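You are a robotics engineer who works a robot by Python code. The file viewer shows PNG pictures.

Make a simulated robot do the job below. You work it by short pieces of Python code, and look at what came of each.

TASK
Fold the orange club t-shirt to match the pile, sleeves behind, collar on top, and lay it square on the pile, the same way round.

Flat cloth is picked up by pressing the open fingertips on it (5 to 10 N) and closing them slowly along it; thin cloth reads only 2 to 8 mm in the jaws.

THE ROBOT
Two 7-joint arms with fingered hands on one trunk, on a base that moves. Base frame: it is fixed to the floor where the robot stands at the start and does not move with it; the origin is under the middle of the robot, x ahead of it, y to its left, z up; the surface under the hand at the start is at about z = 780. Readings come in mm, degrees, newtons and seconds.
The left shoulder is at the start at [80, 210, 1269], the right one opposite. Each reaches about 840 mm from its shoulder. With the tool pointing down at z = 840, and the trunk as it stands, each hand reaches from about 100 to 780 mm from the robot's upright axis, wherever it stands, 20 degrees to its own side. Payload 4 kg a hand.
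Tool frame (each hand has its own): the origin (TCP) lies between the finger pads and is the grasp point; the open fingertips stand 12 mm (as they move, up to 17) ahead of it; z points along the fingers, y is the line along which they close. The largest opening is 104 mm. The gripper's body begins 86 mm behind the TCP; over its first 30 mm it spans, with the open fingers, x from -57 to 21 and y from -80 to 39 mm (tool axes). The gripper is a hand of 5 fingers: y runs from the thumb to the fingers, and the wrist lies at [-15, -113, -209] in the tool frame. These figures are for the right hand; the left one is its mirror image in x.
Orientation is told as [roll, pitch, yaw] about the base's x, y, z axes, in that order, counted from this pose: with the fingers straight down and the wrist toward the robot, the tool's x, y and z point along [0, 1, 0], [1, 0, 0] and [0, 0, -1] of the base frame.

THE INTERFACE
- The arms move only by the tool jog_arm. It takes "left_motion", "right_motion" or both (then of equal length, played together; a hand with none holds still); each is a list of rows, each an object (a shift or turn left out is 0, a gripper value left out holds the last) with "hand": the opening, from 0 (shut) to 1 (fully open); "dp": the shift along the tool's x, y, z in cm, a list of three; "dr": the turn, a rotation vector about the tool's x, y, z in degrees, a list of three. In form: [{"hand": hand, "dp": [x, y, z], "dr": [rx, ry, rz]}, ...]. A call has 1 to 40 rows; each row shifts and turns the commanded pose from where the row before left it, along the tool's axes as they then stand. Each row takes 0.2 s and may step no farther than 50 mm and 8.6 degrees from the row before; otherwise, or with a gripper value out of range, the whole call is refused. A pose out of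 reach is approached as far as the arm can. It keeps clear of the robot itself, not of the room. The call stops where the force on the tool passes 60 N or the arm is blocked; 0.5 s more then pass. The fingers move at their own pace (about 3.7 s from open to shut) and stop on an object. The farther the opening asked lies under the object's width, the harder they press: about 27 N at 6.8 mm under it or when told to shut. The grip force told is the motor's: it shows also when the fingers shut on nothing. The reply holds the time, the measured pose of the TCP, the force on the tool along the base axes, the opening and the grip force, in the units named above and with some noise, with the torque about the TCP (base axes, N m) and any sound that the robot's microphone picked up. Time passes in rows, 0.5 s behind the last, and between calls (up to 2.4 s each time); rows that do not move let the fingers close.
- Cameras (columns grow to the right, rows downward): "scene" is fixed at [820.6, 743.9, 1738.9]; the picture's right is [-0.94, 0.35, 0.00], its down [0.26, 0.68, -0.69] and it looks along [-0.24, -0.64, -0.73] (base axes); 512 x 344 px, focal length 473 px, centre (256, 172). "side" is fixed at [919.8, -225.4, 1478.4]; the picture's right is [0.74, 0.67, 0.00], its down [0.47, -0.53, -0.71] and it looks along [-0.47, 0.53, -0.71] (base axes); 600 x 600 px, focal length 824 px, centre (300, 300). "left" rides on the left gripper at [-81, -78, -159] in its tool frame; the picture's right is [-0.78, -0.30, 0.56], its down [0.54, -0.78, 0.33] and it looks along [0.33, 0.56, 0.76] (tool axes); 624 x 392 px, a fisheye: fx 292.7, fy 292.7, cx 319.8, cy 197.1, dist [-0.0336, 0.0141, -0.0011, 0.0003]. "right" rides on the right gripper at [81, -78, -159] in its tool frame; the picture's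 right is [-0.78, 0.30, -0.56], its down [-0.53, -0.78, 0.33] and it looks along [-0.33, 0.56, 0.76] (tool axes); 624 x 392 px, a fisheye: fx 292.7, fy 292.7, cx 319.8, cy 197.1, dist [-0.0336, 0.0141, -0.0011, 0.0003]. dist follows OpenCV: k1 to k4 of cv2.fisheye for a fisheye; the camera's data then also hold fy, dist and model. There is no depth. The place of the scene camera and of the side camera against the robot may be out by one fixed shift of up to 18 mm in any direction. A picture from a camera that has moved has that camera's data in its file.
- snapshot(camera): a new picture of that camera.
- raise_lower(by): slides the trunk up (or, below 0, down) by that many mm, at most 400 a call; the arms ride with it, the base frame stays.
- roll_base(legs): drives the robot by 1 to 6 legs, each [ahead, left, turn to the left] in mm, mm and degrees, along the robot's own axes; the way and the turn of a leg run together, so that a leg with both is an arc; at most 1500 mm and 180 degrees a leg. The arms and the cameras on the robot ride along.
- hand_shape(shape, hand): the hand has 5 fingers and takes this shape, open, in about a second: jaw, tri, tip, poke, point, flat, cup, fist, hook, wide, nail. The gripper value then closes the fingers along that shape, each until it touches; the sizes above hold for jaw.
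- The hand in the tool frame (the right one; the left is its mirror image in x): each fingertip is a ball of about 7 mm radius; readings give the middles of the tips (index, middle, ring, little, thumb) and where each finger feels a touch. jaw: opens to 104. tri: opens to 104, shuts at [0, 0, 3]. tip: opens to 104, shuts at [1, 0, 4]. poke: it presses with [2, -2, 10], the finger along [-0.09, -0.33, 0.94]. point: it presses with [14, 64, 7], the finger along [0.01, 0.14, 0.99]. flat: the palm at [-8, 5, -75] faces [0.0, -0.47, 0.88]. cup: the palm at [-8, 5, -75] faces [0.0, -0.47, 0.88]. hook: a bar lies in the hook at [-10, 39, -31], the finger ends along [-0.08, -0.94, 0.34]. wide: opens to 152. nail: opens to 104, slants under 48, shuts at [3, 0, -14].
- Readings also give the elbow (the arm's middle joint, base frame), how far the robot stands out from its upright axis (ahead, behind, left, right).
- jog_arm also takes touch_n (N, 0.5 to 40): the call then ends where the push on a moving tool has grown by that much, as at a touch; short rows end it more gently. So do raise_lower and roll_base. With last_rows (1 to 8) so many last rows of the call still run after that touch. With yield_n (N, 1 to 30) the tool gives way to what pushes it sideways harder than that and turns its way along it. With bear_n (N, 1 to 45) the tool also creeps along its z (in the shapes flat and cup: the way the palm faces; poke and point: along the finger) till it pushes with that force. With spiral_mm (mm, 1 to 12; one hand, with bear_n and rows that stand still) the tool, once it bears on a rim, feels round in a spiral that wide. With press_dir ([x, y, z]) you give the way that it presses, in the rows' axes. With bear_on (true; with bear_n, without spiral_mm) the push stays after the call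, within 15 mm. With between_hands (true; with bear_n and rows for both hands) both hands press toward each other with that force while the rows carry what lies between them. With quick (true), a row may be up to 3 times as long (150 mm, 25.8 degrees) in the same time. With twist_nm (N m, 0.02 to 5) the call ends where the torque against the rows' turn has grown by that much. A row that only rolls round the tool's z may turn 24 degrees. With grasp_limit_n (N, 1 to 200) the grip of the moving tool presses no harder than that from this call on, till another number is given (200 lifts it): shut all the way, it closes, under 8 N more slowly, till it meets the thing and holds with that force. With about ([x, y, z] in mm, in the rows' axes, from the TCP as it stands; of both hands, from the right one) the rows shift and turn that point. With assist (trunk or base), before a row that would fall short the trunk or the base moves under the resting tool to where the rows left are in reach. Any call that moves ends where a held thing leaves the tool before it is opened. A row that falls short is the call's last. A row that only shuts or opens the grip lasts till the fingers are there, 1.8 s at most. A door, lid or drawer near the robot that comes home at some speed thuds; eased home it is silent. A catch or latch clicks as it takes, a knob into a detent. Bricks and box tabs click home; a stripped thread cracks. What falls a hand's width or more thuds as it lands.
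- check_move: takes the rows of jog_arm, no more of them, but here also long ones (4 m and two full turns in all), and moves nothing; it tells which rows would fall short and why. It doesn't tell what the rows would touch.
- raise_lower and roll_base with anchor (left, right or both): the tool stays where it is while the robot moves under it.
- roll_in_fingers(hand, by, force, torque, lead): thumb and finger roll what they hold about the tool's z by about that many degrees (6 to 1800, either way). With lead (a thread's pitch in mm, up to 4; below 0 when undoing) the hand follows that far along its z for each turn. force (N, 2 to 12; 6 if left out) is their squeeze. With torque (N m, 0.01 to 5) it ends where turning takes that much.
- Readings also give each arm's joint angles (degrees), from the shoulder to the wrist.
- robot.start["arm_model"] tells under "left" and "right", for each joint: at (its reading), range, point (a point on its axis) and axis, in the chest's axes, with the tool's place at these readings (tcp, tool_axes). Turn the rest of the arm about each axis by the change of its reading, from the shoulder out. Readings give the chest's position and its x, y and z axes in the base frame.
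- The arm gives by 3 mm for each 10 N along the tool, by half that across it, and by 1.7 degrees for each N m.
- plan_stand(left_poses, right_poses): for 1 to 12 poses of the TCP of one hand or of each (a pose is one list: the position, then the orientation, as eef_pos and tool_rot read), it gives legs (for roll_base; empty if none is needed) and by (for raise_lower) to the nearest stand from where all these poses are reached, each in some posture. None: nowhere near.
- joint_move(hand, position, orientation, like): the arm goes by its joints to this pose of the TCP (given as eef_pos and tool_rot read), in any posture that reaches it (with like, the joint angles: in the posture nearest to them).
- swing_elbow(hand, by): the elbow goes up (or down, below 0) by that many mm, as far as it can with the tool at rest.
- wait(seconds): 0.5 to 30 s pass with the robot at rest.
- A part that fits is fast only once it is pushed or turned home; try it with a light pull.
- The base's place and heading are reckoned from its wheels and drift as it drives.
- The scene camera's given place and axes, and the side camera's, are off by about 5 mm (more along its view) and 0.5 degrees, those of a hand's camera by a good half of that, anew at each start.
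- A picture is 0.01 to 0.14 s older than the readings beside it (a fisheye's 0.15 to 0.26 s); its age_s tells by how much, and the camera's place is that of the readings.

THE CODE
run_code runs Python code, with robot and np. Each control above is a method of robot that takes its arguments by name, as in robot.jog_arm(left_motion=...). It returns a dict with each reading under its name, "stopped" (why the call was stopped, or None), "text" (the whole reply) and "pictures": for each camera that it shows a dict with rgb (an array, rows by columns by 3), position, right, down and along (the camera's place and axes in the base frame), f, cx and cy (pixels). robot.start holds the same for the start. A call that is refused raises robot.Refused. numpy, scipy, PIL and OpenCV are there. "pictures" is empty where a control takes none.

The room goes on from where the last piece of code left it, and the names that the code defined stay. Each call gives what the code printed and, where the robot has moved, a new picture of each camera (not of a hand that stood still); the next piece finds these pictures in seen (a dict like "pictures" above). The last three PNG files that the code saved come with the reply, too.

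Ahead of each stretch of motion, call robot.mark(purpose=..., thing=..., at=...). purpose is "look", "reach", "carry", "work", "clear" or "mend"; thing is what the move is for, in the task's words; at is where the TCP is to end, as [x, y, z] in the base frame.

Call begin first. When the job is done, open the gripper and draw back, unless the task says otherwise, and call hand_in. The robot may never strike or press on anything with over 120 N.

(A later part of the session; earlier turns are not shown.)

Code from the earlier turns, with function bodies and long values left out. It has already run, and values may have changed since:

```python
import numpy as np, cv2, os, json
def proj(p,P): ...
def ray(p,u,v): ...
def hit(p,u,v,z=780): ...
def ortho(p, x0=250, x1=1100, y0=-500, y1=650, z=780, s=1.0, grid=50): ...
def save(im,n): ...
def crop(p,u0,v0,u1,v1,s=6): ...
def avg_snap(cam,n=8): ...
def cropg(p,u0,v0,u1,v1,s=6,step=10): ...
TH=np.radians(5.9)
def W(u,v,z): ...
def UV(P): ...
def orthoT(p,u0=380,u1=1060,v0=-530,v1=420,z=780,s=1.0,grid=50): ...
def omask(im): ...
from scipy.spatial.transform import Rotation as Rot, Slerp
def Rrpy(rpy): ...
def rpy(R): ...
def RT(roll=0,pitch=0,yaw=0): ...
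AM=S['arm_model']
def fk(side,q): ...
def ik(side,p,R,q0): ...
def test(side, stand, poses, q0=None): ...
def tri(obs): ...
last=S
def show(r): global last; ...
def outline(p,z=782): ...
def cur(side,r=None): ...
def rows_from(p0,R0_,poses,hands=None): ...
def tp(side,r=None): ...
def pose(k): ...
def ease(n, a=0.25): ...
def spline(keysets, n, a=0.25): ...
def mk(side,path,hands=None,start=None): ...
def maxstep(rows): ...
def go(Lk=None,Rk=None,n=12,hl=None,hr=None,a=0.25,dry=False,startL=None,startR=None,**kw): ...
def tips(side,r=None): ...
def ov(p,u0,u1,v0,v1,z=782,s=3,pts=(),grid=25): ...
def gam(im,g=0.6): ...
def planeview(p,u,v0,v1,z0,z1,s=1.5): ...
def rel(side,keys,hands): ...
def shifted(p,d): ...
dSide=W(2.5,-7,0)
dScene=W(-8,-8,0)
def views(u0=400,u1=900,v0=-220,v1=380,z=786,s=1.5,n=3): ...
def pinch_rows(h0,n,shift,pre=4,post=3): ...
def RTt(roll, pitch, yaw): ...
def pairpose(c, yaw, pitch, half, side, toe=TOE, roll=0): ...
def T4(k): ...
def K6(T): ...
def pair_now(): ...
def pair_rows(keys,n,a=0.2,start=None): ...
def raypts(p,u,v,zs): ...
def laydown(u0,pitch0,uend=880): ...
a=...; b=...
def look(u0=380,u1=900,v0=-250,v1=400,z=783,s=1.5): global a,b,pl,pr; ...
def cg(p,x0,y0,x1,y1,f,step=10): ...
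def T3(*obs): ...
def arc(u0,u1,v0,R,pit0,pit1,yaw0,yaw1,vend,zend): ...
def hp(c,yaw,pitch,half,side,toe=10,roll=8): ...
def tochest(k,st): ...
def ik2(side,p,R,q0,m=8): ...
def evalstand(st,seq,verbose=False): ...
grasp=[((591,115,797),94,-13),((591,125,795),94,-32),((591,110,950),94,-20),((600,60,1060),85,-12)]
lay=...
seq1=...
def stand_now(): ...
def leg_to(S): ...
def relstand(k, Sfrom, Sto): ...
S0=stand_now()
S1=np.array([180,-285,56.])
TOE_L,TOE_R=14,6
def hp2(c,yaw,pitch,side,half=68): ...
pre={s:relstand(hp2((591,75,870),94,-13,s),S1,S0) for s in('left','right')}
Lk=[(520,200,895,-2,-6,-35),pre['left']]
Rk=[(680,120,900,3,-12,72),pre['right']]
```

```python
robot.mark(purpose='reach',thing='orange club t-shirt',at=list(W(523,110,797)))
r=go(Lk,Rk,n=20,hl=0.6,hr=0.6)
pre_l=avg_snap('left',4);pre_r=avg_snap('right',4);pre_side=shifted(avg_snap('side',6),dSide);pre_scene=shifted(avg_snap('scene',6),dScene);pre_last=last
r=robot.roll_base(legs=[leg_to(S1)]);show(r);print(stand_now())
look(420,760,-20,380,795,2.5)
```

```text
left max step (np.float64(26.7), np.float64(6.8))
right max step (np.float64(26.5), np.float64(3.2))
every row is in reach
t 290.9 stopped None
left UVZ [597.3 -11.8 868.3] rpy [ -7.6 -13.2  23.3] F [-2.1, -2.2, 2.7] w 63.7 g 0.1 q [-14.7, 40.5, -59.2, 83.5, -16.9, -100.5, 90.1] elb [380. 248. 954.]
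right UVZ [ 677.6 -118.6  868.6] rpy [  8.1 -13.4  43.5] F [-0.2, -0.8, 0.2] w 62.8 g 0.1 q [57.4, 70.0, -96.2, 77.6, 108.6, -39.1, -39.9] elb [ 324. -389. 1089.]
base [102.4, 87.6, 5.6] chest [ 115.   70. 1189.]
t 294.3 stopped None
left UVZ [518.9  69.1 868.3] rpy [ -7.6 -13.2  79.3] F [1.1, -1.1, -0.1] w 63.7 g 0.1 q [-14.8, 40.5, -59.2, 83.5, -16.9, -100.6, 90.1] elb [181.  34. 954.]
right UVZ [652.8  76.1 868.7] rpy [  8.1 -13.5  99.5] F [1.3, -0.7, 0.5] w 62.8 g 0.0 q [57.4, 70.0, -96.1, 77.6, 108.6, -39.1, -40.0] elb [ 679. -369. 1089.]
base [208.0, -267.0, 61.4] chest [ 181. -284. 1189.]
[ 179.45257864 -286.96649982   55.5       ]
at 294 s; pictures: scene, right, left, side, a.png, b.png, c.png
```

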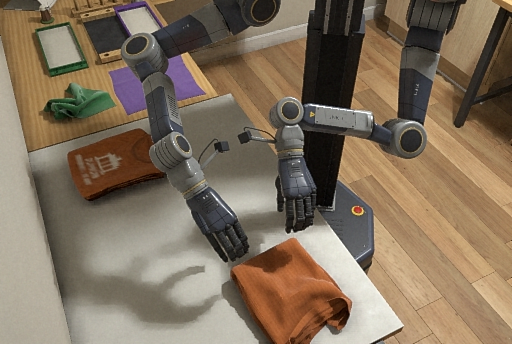

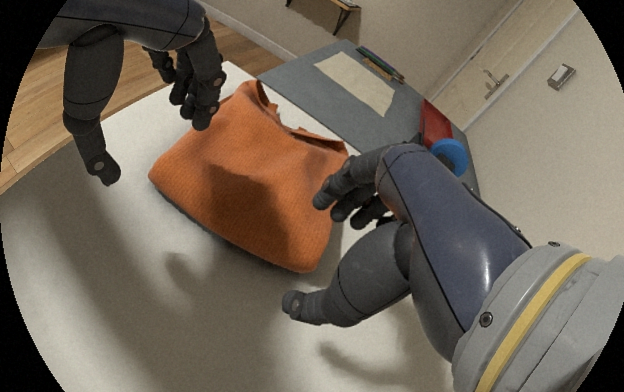

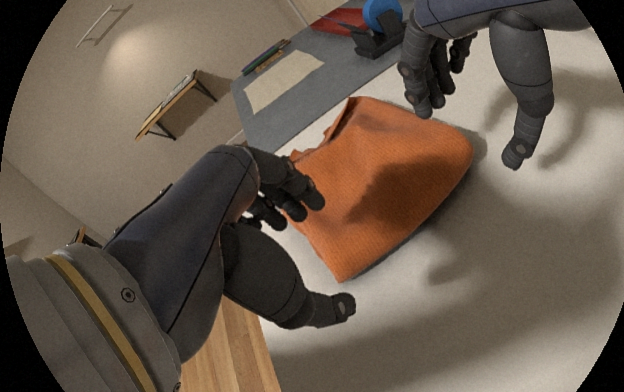

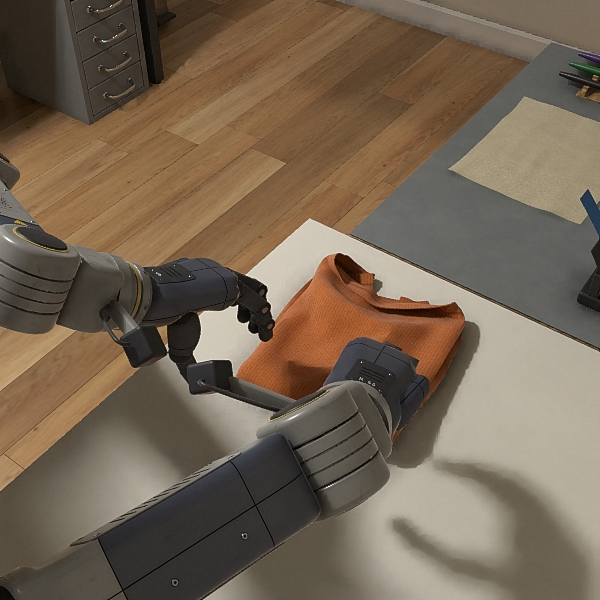

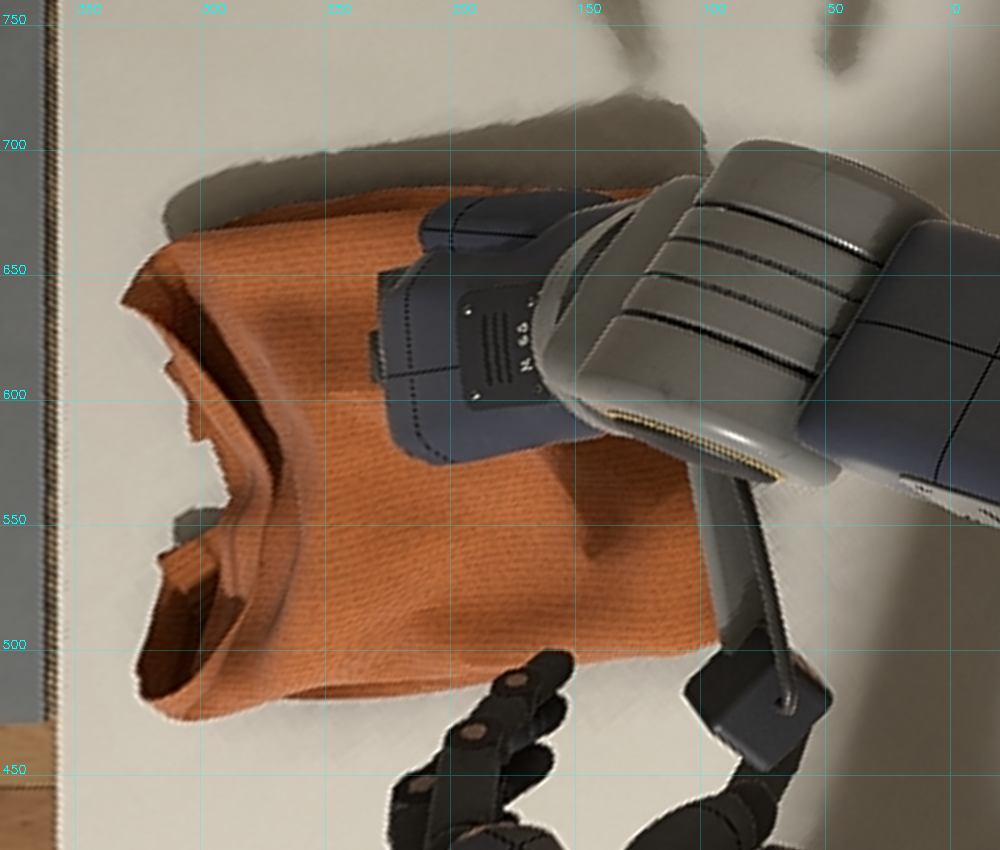

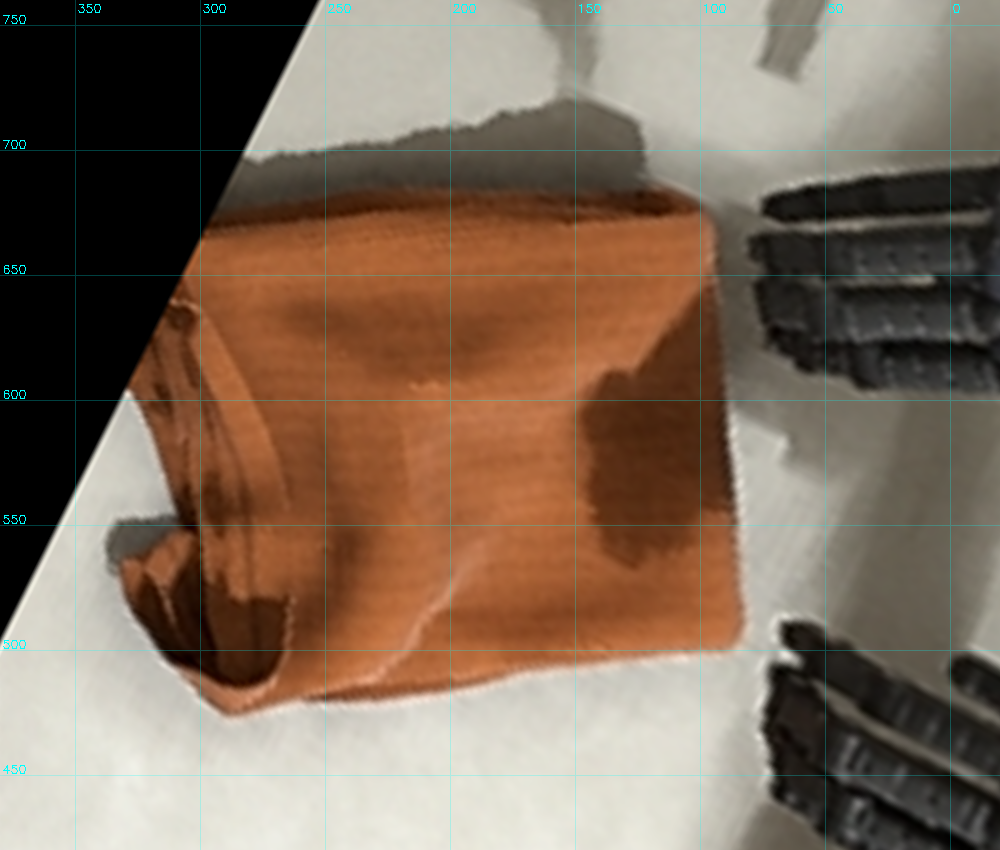

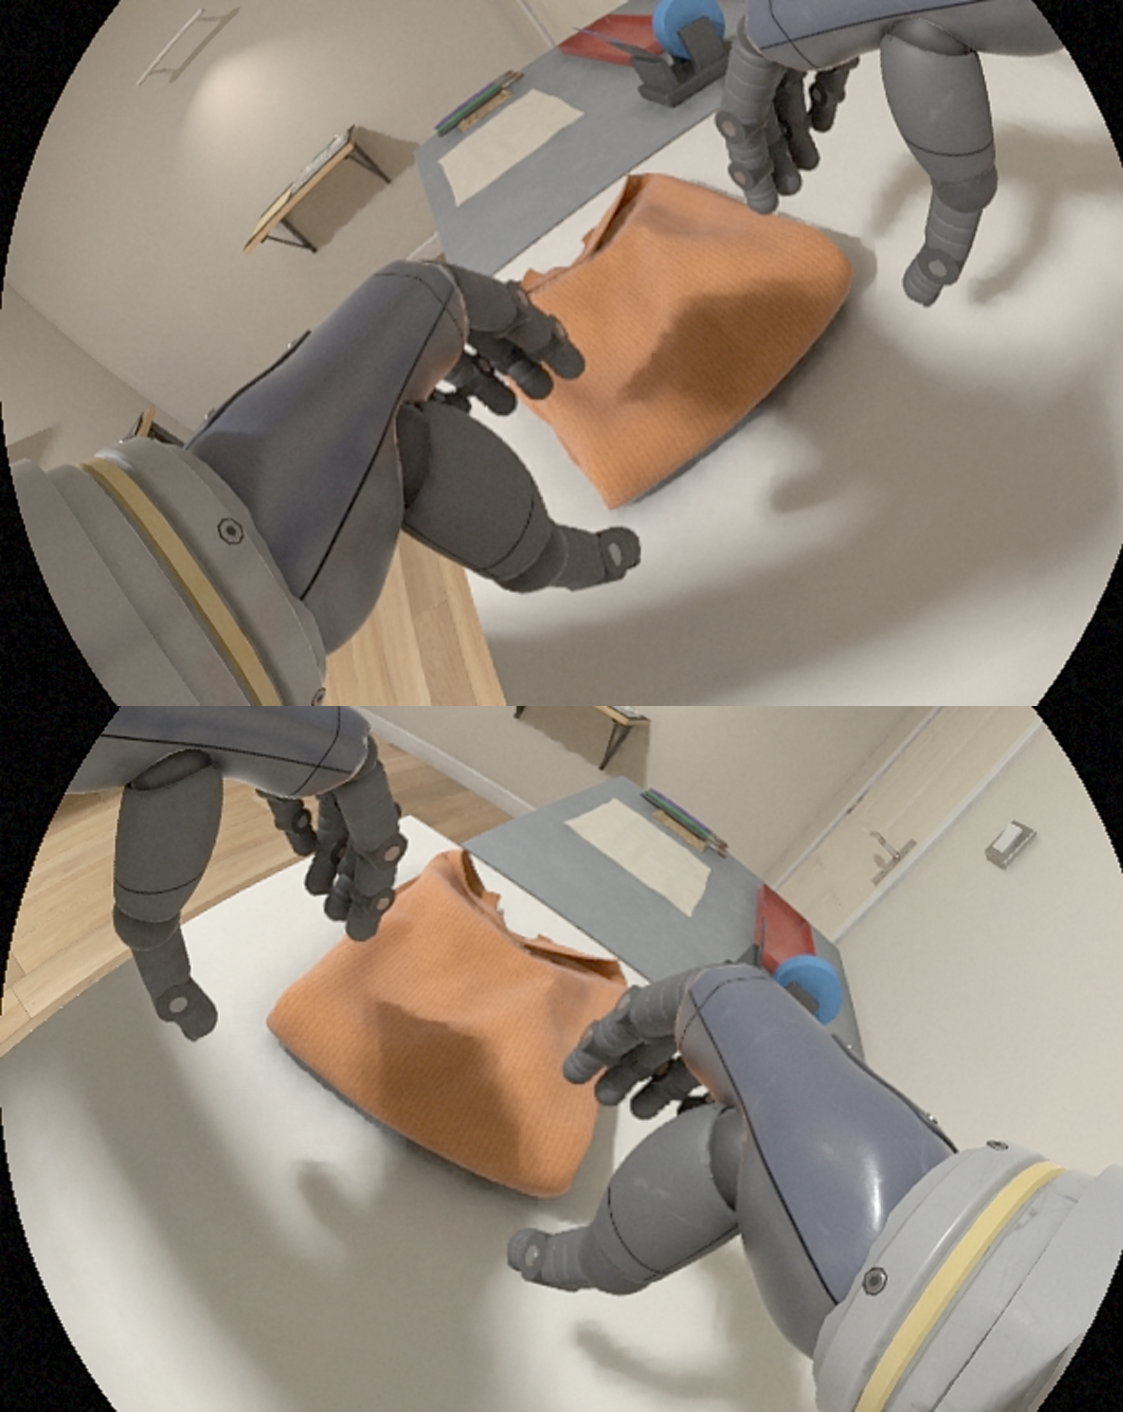

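```python
pl=avg_snap('left',8);pr=avg_snap('right',8)
save(np.hstack([gam(orthoT(pl,450,730,30,230,792,3,25)),gam(orthoT(pr,450,730,30,230,792,3,25))]),'a.png')
save(np.hstack([gam(orthoT(pre_side,450,730,30,230,792,3,25)),gam(orthoT(b,450,730,30,230,792,3,25))]),'b.png')
save(np.hstack([gam(orthoT(pl,370,730,200,420,781,2.5,25)),gam(orthoT(pr,370,730,200,420,781,2.5,25)),gam(orthoT(a,370,730,200,420,781,2.5,25))]),'c.png')
```

```text
at 294 s; pictures: a.png, b.png, c.png
```

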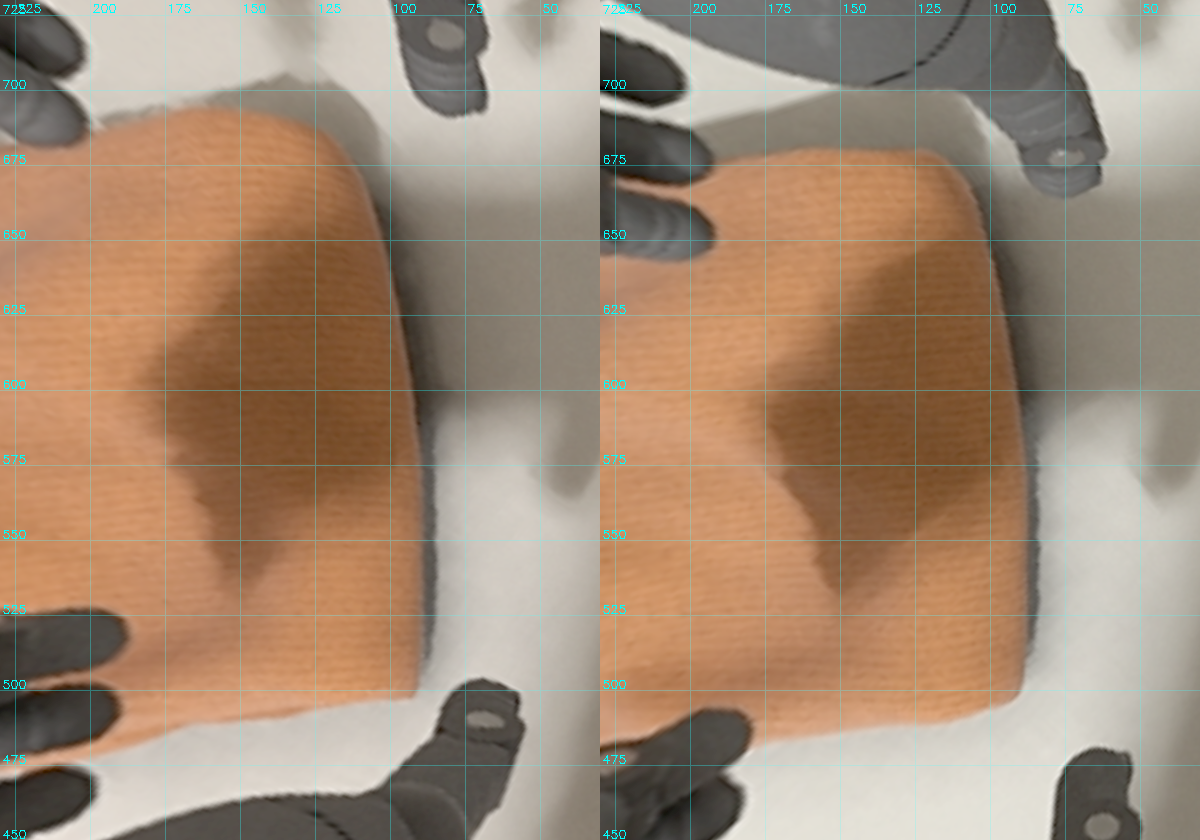

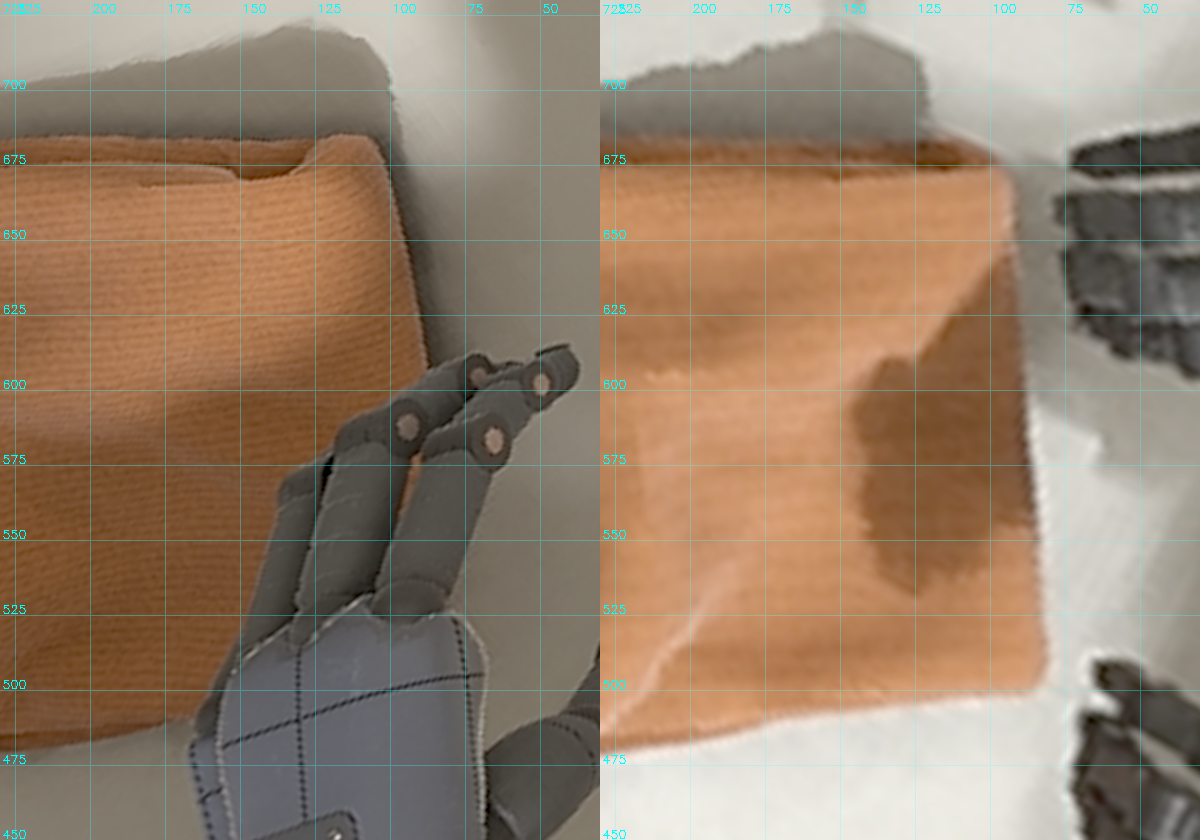

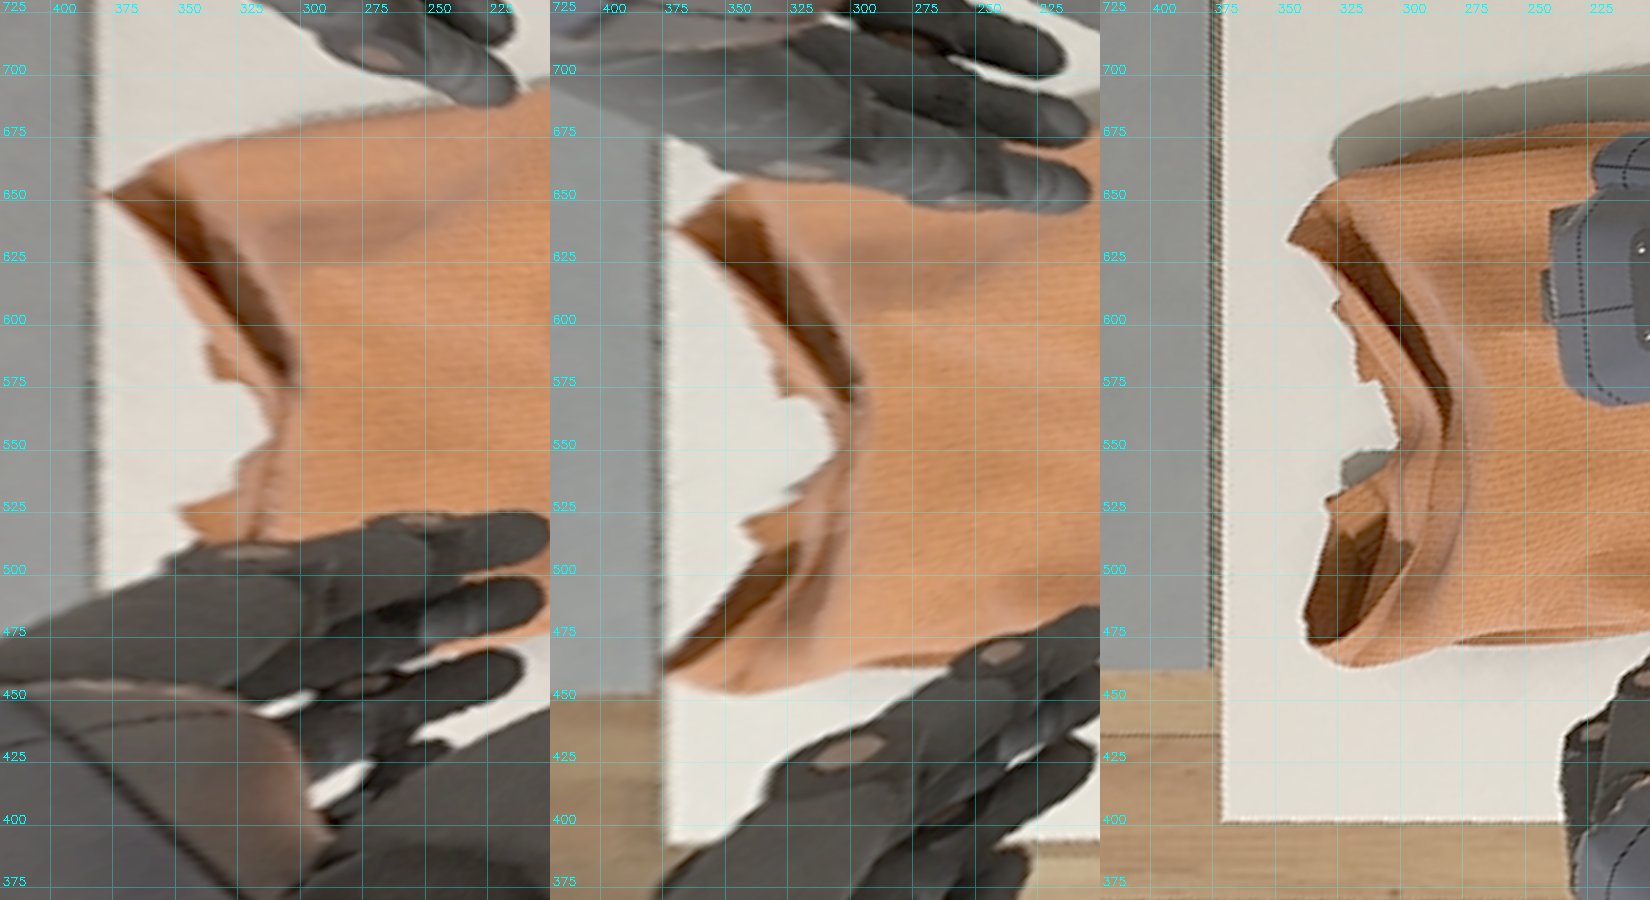

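```python
PY=94.5
dirp=np.array([np.cos(np.radians(PY)),np.sin(np.radians(PY)),0])
APX={'left':np.array([521,87,787.5]),'right':np.array([655,99,787.5])}
HH={'left':18.,'right':16.}
def scoop_pose(side,s,w,dz=0):
    d=w+14.5;pit=-min(35,np.degrees(np.arcsin(min(1,HH[side]/d))))
    sg=1 if side=='left' else -1
    rpy=[-sg*8,pit,PY-sg*(TOE_L if side=='left' else TOE_R)]
    R=Rrpy(rpy);P=APX[side]+s*dirp+[0,0,dz]
    return np.r_[P-R@np.array([0,-d/2-0.5,3]),rpy]
ws=np.linspace(64,13,15)
ss=[-12+36*max(0,(64-17-w))/(64-17-13) for w in ws]
for s in('left','right'):
    print(s);print(np.round([scoop_pose(s,x,w) for x,w in zip(ss,ws)],1)[[0,4,8,11,14]])
def full(side):
    k0=scoop_pose(side,-12,64,8)
    pth=list(spline([[tp(side),k0+[0,-6,25,0,0,0],k0]],8)[0])+[scoop_pose(side,x,w) for x,w in zip(ss,ws)]
    e=pth[-1].copy()
    for dz in (20,60,100,140,180,220,250): pth.append(e+[0,0,dz,0,min(dz/250*14,14),0])
    return mk(side,pth)
print(robot.check_move(left_motion=full('left'),right_motion=full('right'))['text'])
```

```text
left
[[527.8 112.6 799.5  -8.  -13.3  80.5]
 [526.5 105.  799.5  -8.  -16.4  80.5]
 [524.2 110.  799.4  -8.  -21.4  80.5]
 [522.3 115.3 799.4  -8.  -27.9  80.5]
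 [520.4 120.8 798.1  -8.  -35.   80.5]]
right
[[649.4 124.8 798.5   8.  -11.8 100.5]
 [650.8 117.3 798.5   8.  -14.5 100.5]
 [651.2 122.4 798.5   8.  -18.9 100.5]
 [651.4 127.9 798.4   8.  -24.6 100.5]
 [651.7 132.8 798.1   8.  -35.  100.5]]
every row is in reach
left fingertips at the last pose, as now bent (base frame): [[514.0, 210.0, 1059.0], [497.0, 211.0, 1057.0], [480.0, 213.0, 1059.0], [463.0, 212.0, 1068.0], [503.0, 137.0, 1031.0]]
right fingertips at the last pose, as now bent (base frame): [[618.0, 232.0, 1059.0], [634.0, 238.0, 1057.0], [650.0, 243.0, 1059.0], [667.0, 246.0, 1068.0], [644.0, 165.0, 1031.0]]
at 294 s; pictures: scene, side
```

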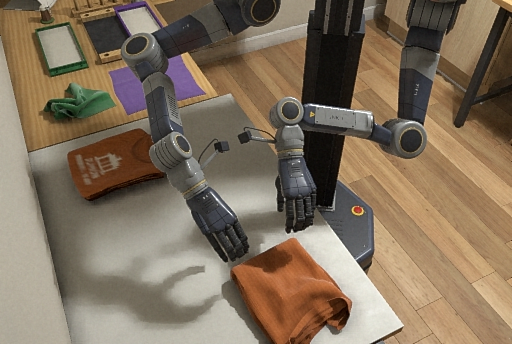

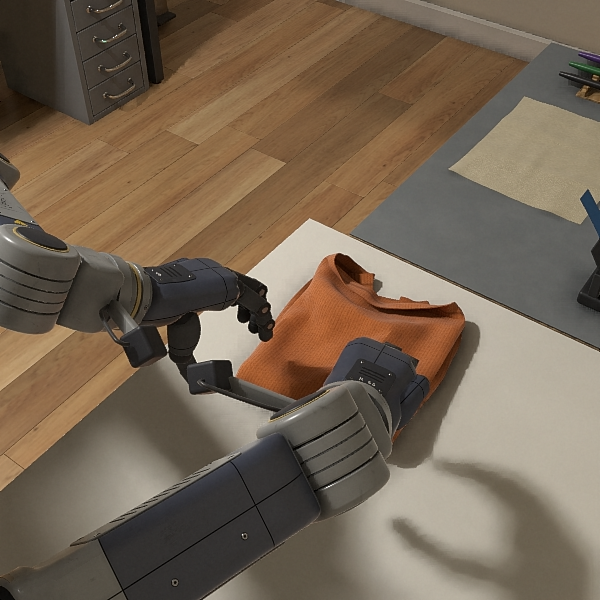

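```python
kL=scoop_pose('left',-14,64,2);kR=scoop_pose('right',-14,64,2)
r=go([kL+[0,-6,28,0,0,0],kL],[kR+[0,-6,28,0,0,0],kR],n=9,hl=0.615,hr=0.615)
print(tips('left').round(),tips('right').round())
print({k:v for k,v in r.items() if 'touch' in k or 'feel' in k})
def handpics(f=2.2):
    global pl,pr
    pl=avg_snap('left',4);pr=avg_snap('right',4)
    save(cv2.resize(gam(pl['rgb'][:,180:]),None,fx=3,fy=3,interpolation=cv2.INTER_CUBIC),'a.png')
    save(cv2.resize(gam(pr['rgb'][:,:444]),None,fx=3,fy=3,interpolation=cv2.INTER_CUBIC),'b.png')
handpics()
b=shifted(avg_snap('scene',6),dScene);save(cg(b,170,170,380,344,5,20),'c.png')
```

```text
left max step (np.float64(11.4), np.float64(0.3))
right max step (np.float64(12.5), np.float64(0.5))
every row is in reach
t 296.6 stopped None
left UVZ [527.8 110.3 801.8] rpy [ -8.  -13.4  80.4] F [1.6, -1.9, 2.5] w 64.4 g 0.0 q [-12.1, 37.4, -59.5, 71.9, -19.2, -86.8, 94.1] elb [165.  31. 945.]
right UVZ [649.4 123.  801. ] rpy [  7.9 -12.1 100.6] F [-0.2, -0.4, 0.3] w 65.1 g 0.0 q [44.6, 63.0, -93.8, 60.5, 110.8, -37.7, -49.5] elb [ 664. -308. 1055.]
base [208.1, -267.1, 61.4] chest [ 181. -284. 1190.]
[[541. 148. 807.]
 [524. 151. 805.]
 [507. 154. 807.]
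 [492. 152. 816.]
 [522.  72. 789.]] [[636. 161. 807.]
 [653. 163. 803.]
 [669. 167. 806.]
 [686. 171. 815.]
 [656.  85. 789.]]
{}
at 297 s; pictures: scene, right, left, side, a.png, b.png, c.png
```

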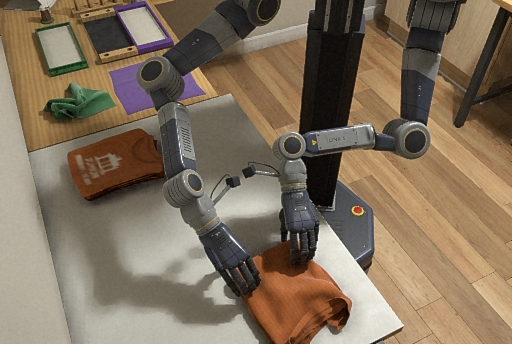

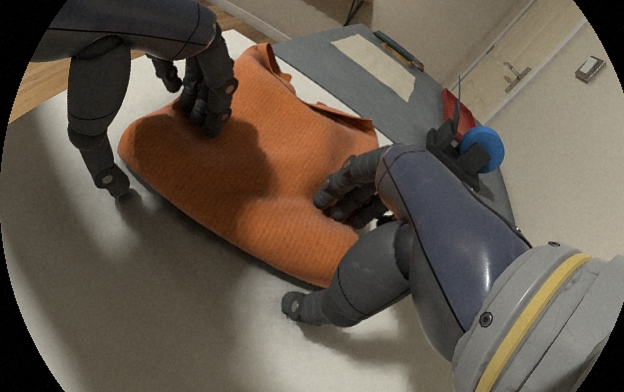

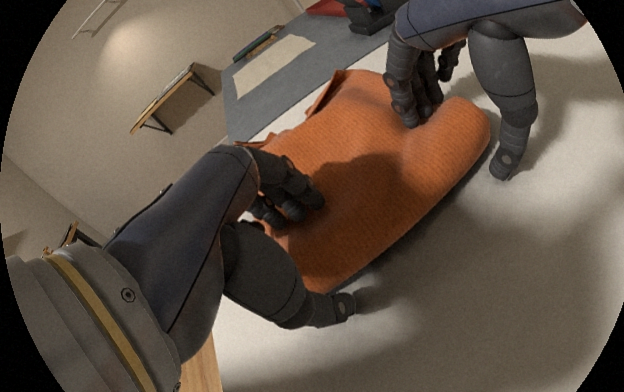

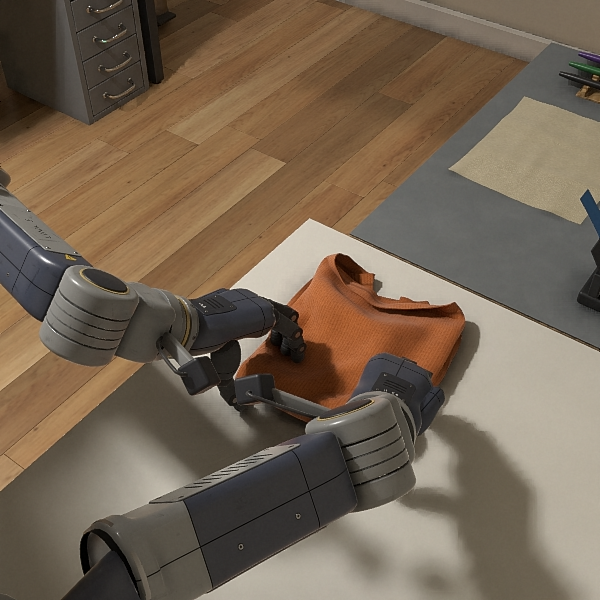

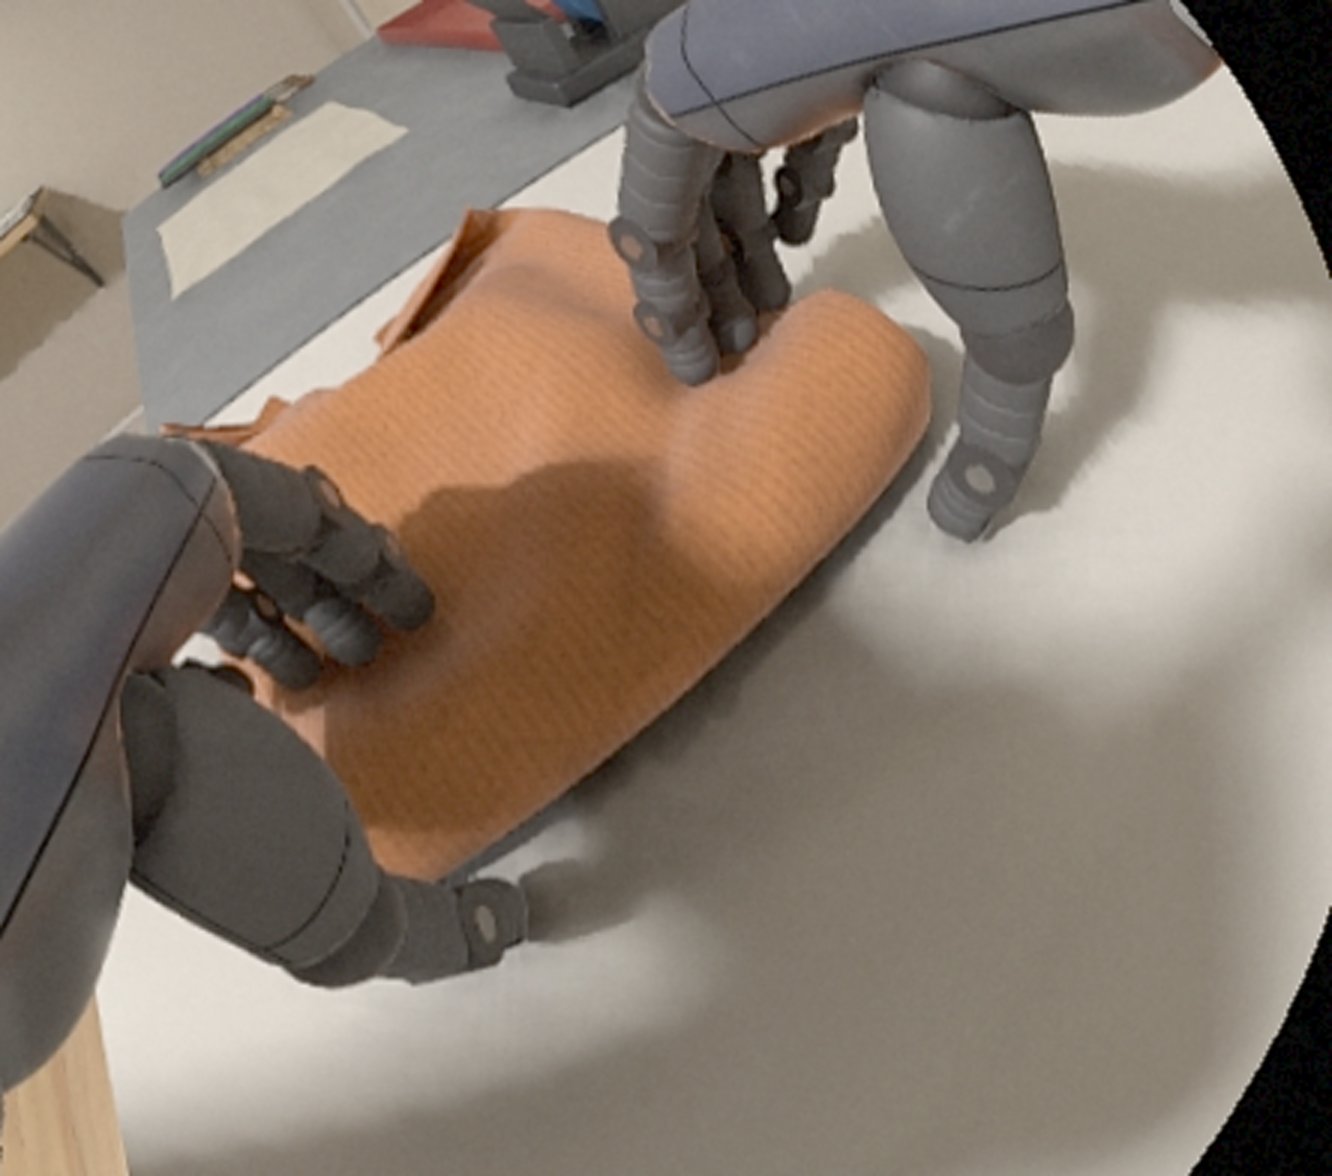

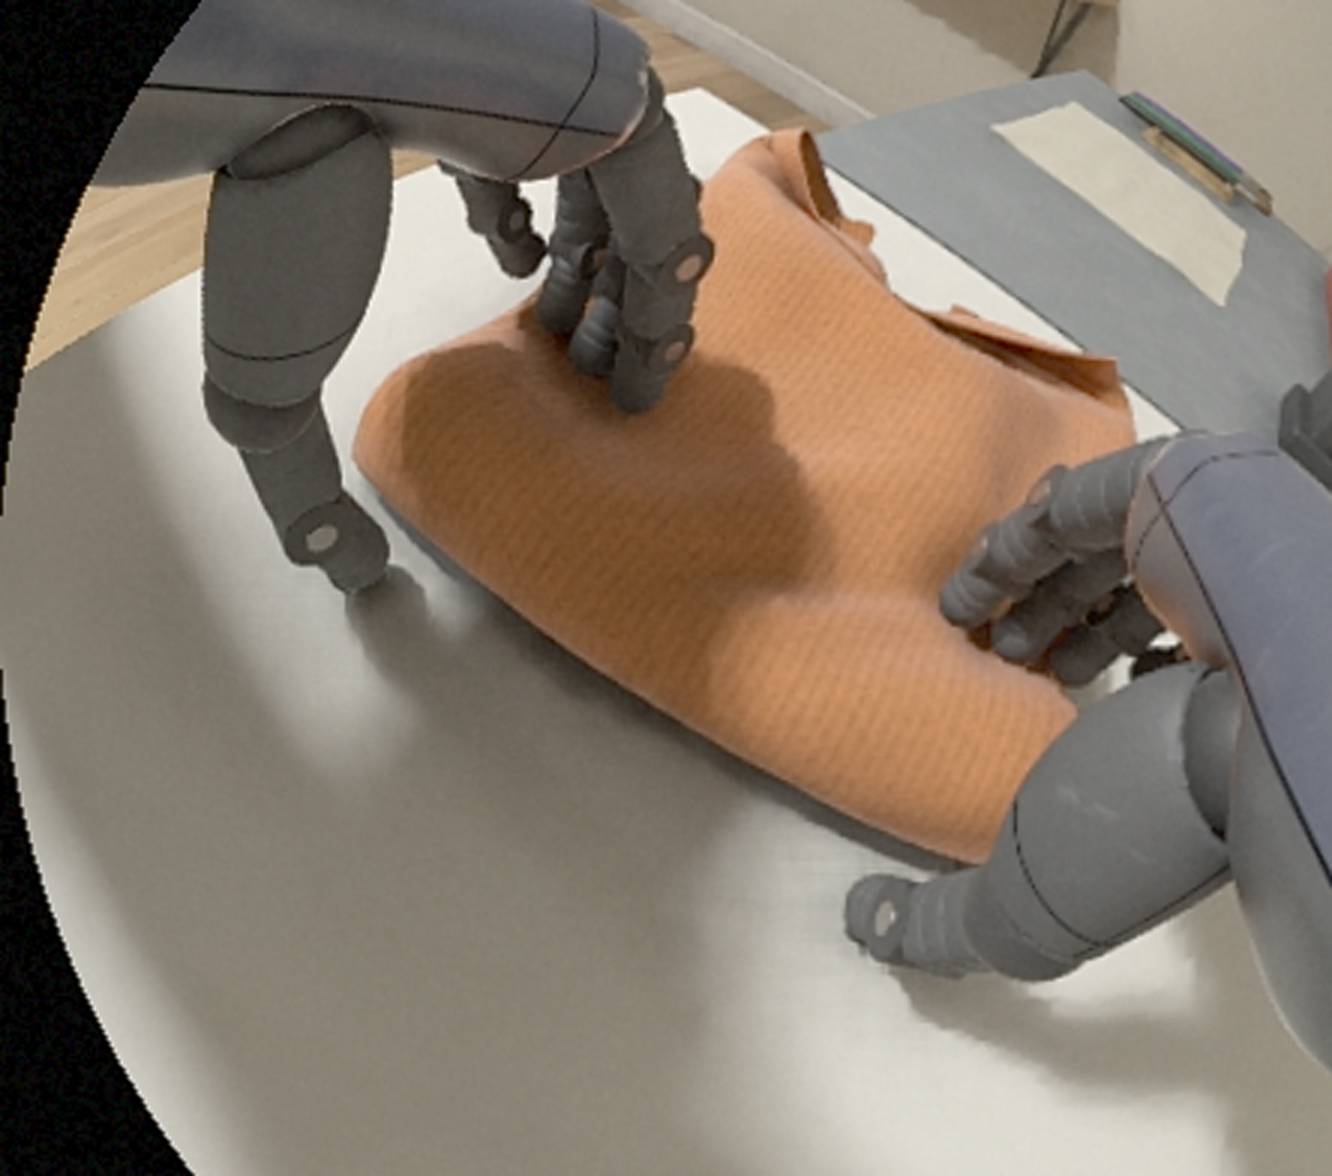

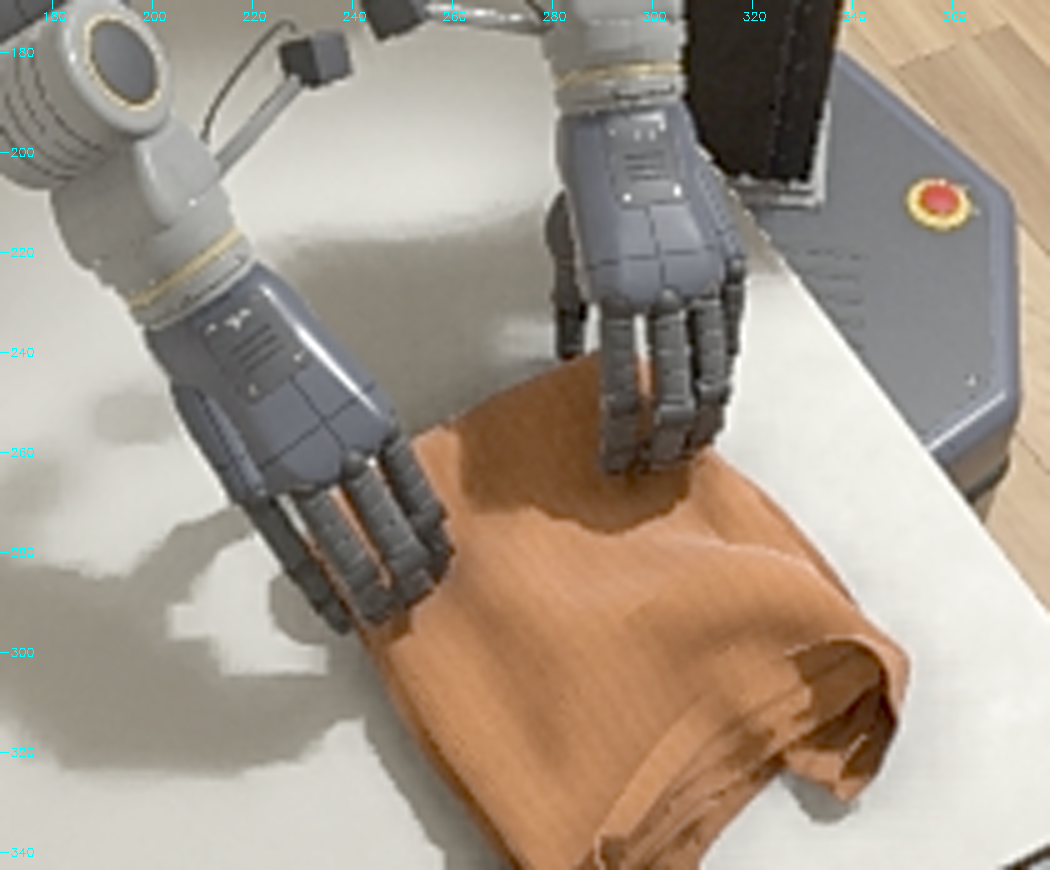

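```python
ws=np.linspace(64,13,15)
ss=[-14+38*max(0,(64-17-w))/(64-17-13) for w in ws]
def scoop_rows(side):
    P=[scoop_pose(side,x,w) for x,w in zip(ss,ws)]
    hs=[float(w/104) for w in ws[1:]]
    rows=mk(side,P[1:],hs,start=P[0])
    return [{'hand':0.615}]*3+rows+[{'hand':0.0}]*3
r=robot.jog_arm(left_motion=scoop_rows('left'),right_motion=scoop_rows('right'),bear_n=5);show(r)
print(r['left_fingertips'],r['right_fingertips']);print(tips('left').round(),tips('right').round())
handpics()
b=shifted(avg_snap('scene',6),dScene);save(cg(b,170,170,380,344,5,20),'c.png')
```

```text
t 301.8 stopped None
left UVZ [521.7 122.7 794.1] rpy [ -8.2 -35.1  80.7] F [2.8, -3.1, 4.2] w 13.3 g 14.5 q [-14.5, 34.0, -68.7, 63.5, -40.7, -87.6, 107.7] elb [161.  19. 937.]
right UVZ [649.3 135.3 792.8] rpy [  8.  -35.1 100.7] F [0.5, -1.6, 5.2] w 16.1 g 14.0 q [46.2, 43.3, -71.9, 51.8, 124.2, -44.7, -89.0] elb [ 599. -325.  967.]
base [208.1, -267.1, 61.4] chest [ 180. -285. 1190.]
[[-6.5, 15.3, 3.9], [10.8, 15.2, 3.1], [28.4, 12.4, -0.1], [41.2, 12.2, -12.1], [-1.9, -7.5, 0.7]] [[6.2, 16.2, 4.2], [-10.7, 16.0, 2.8], [-28.2, 13.3, -0.1], [-42.3, 12.4, -12.1], [2.7, -6.1, 0.3]]
[[531. 136. 800.]
 [514. 139. 799.]
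 [496. 140. 798.]
 [481. 136. 806.]
 [523. 117. 789.]] [[640. 149. 799.]
 [656. 152. 799.]
 [674. 153. 797.]
 [691. 150. 805.]
 [648. 130. 789.]]
at 302 s; pictures: scene, right, left, side, a.png, b.png, c.png
```

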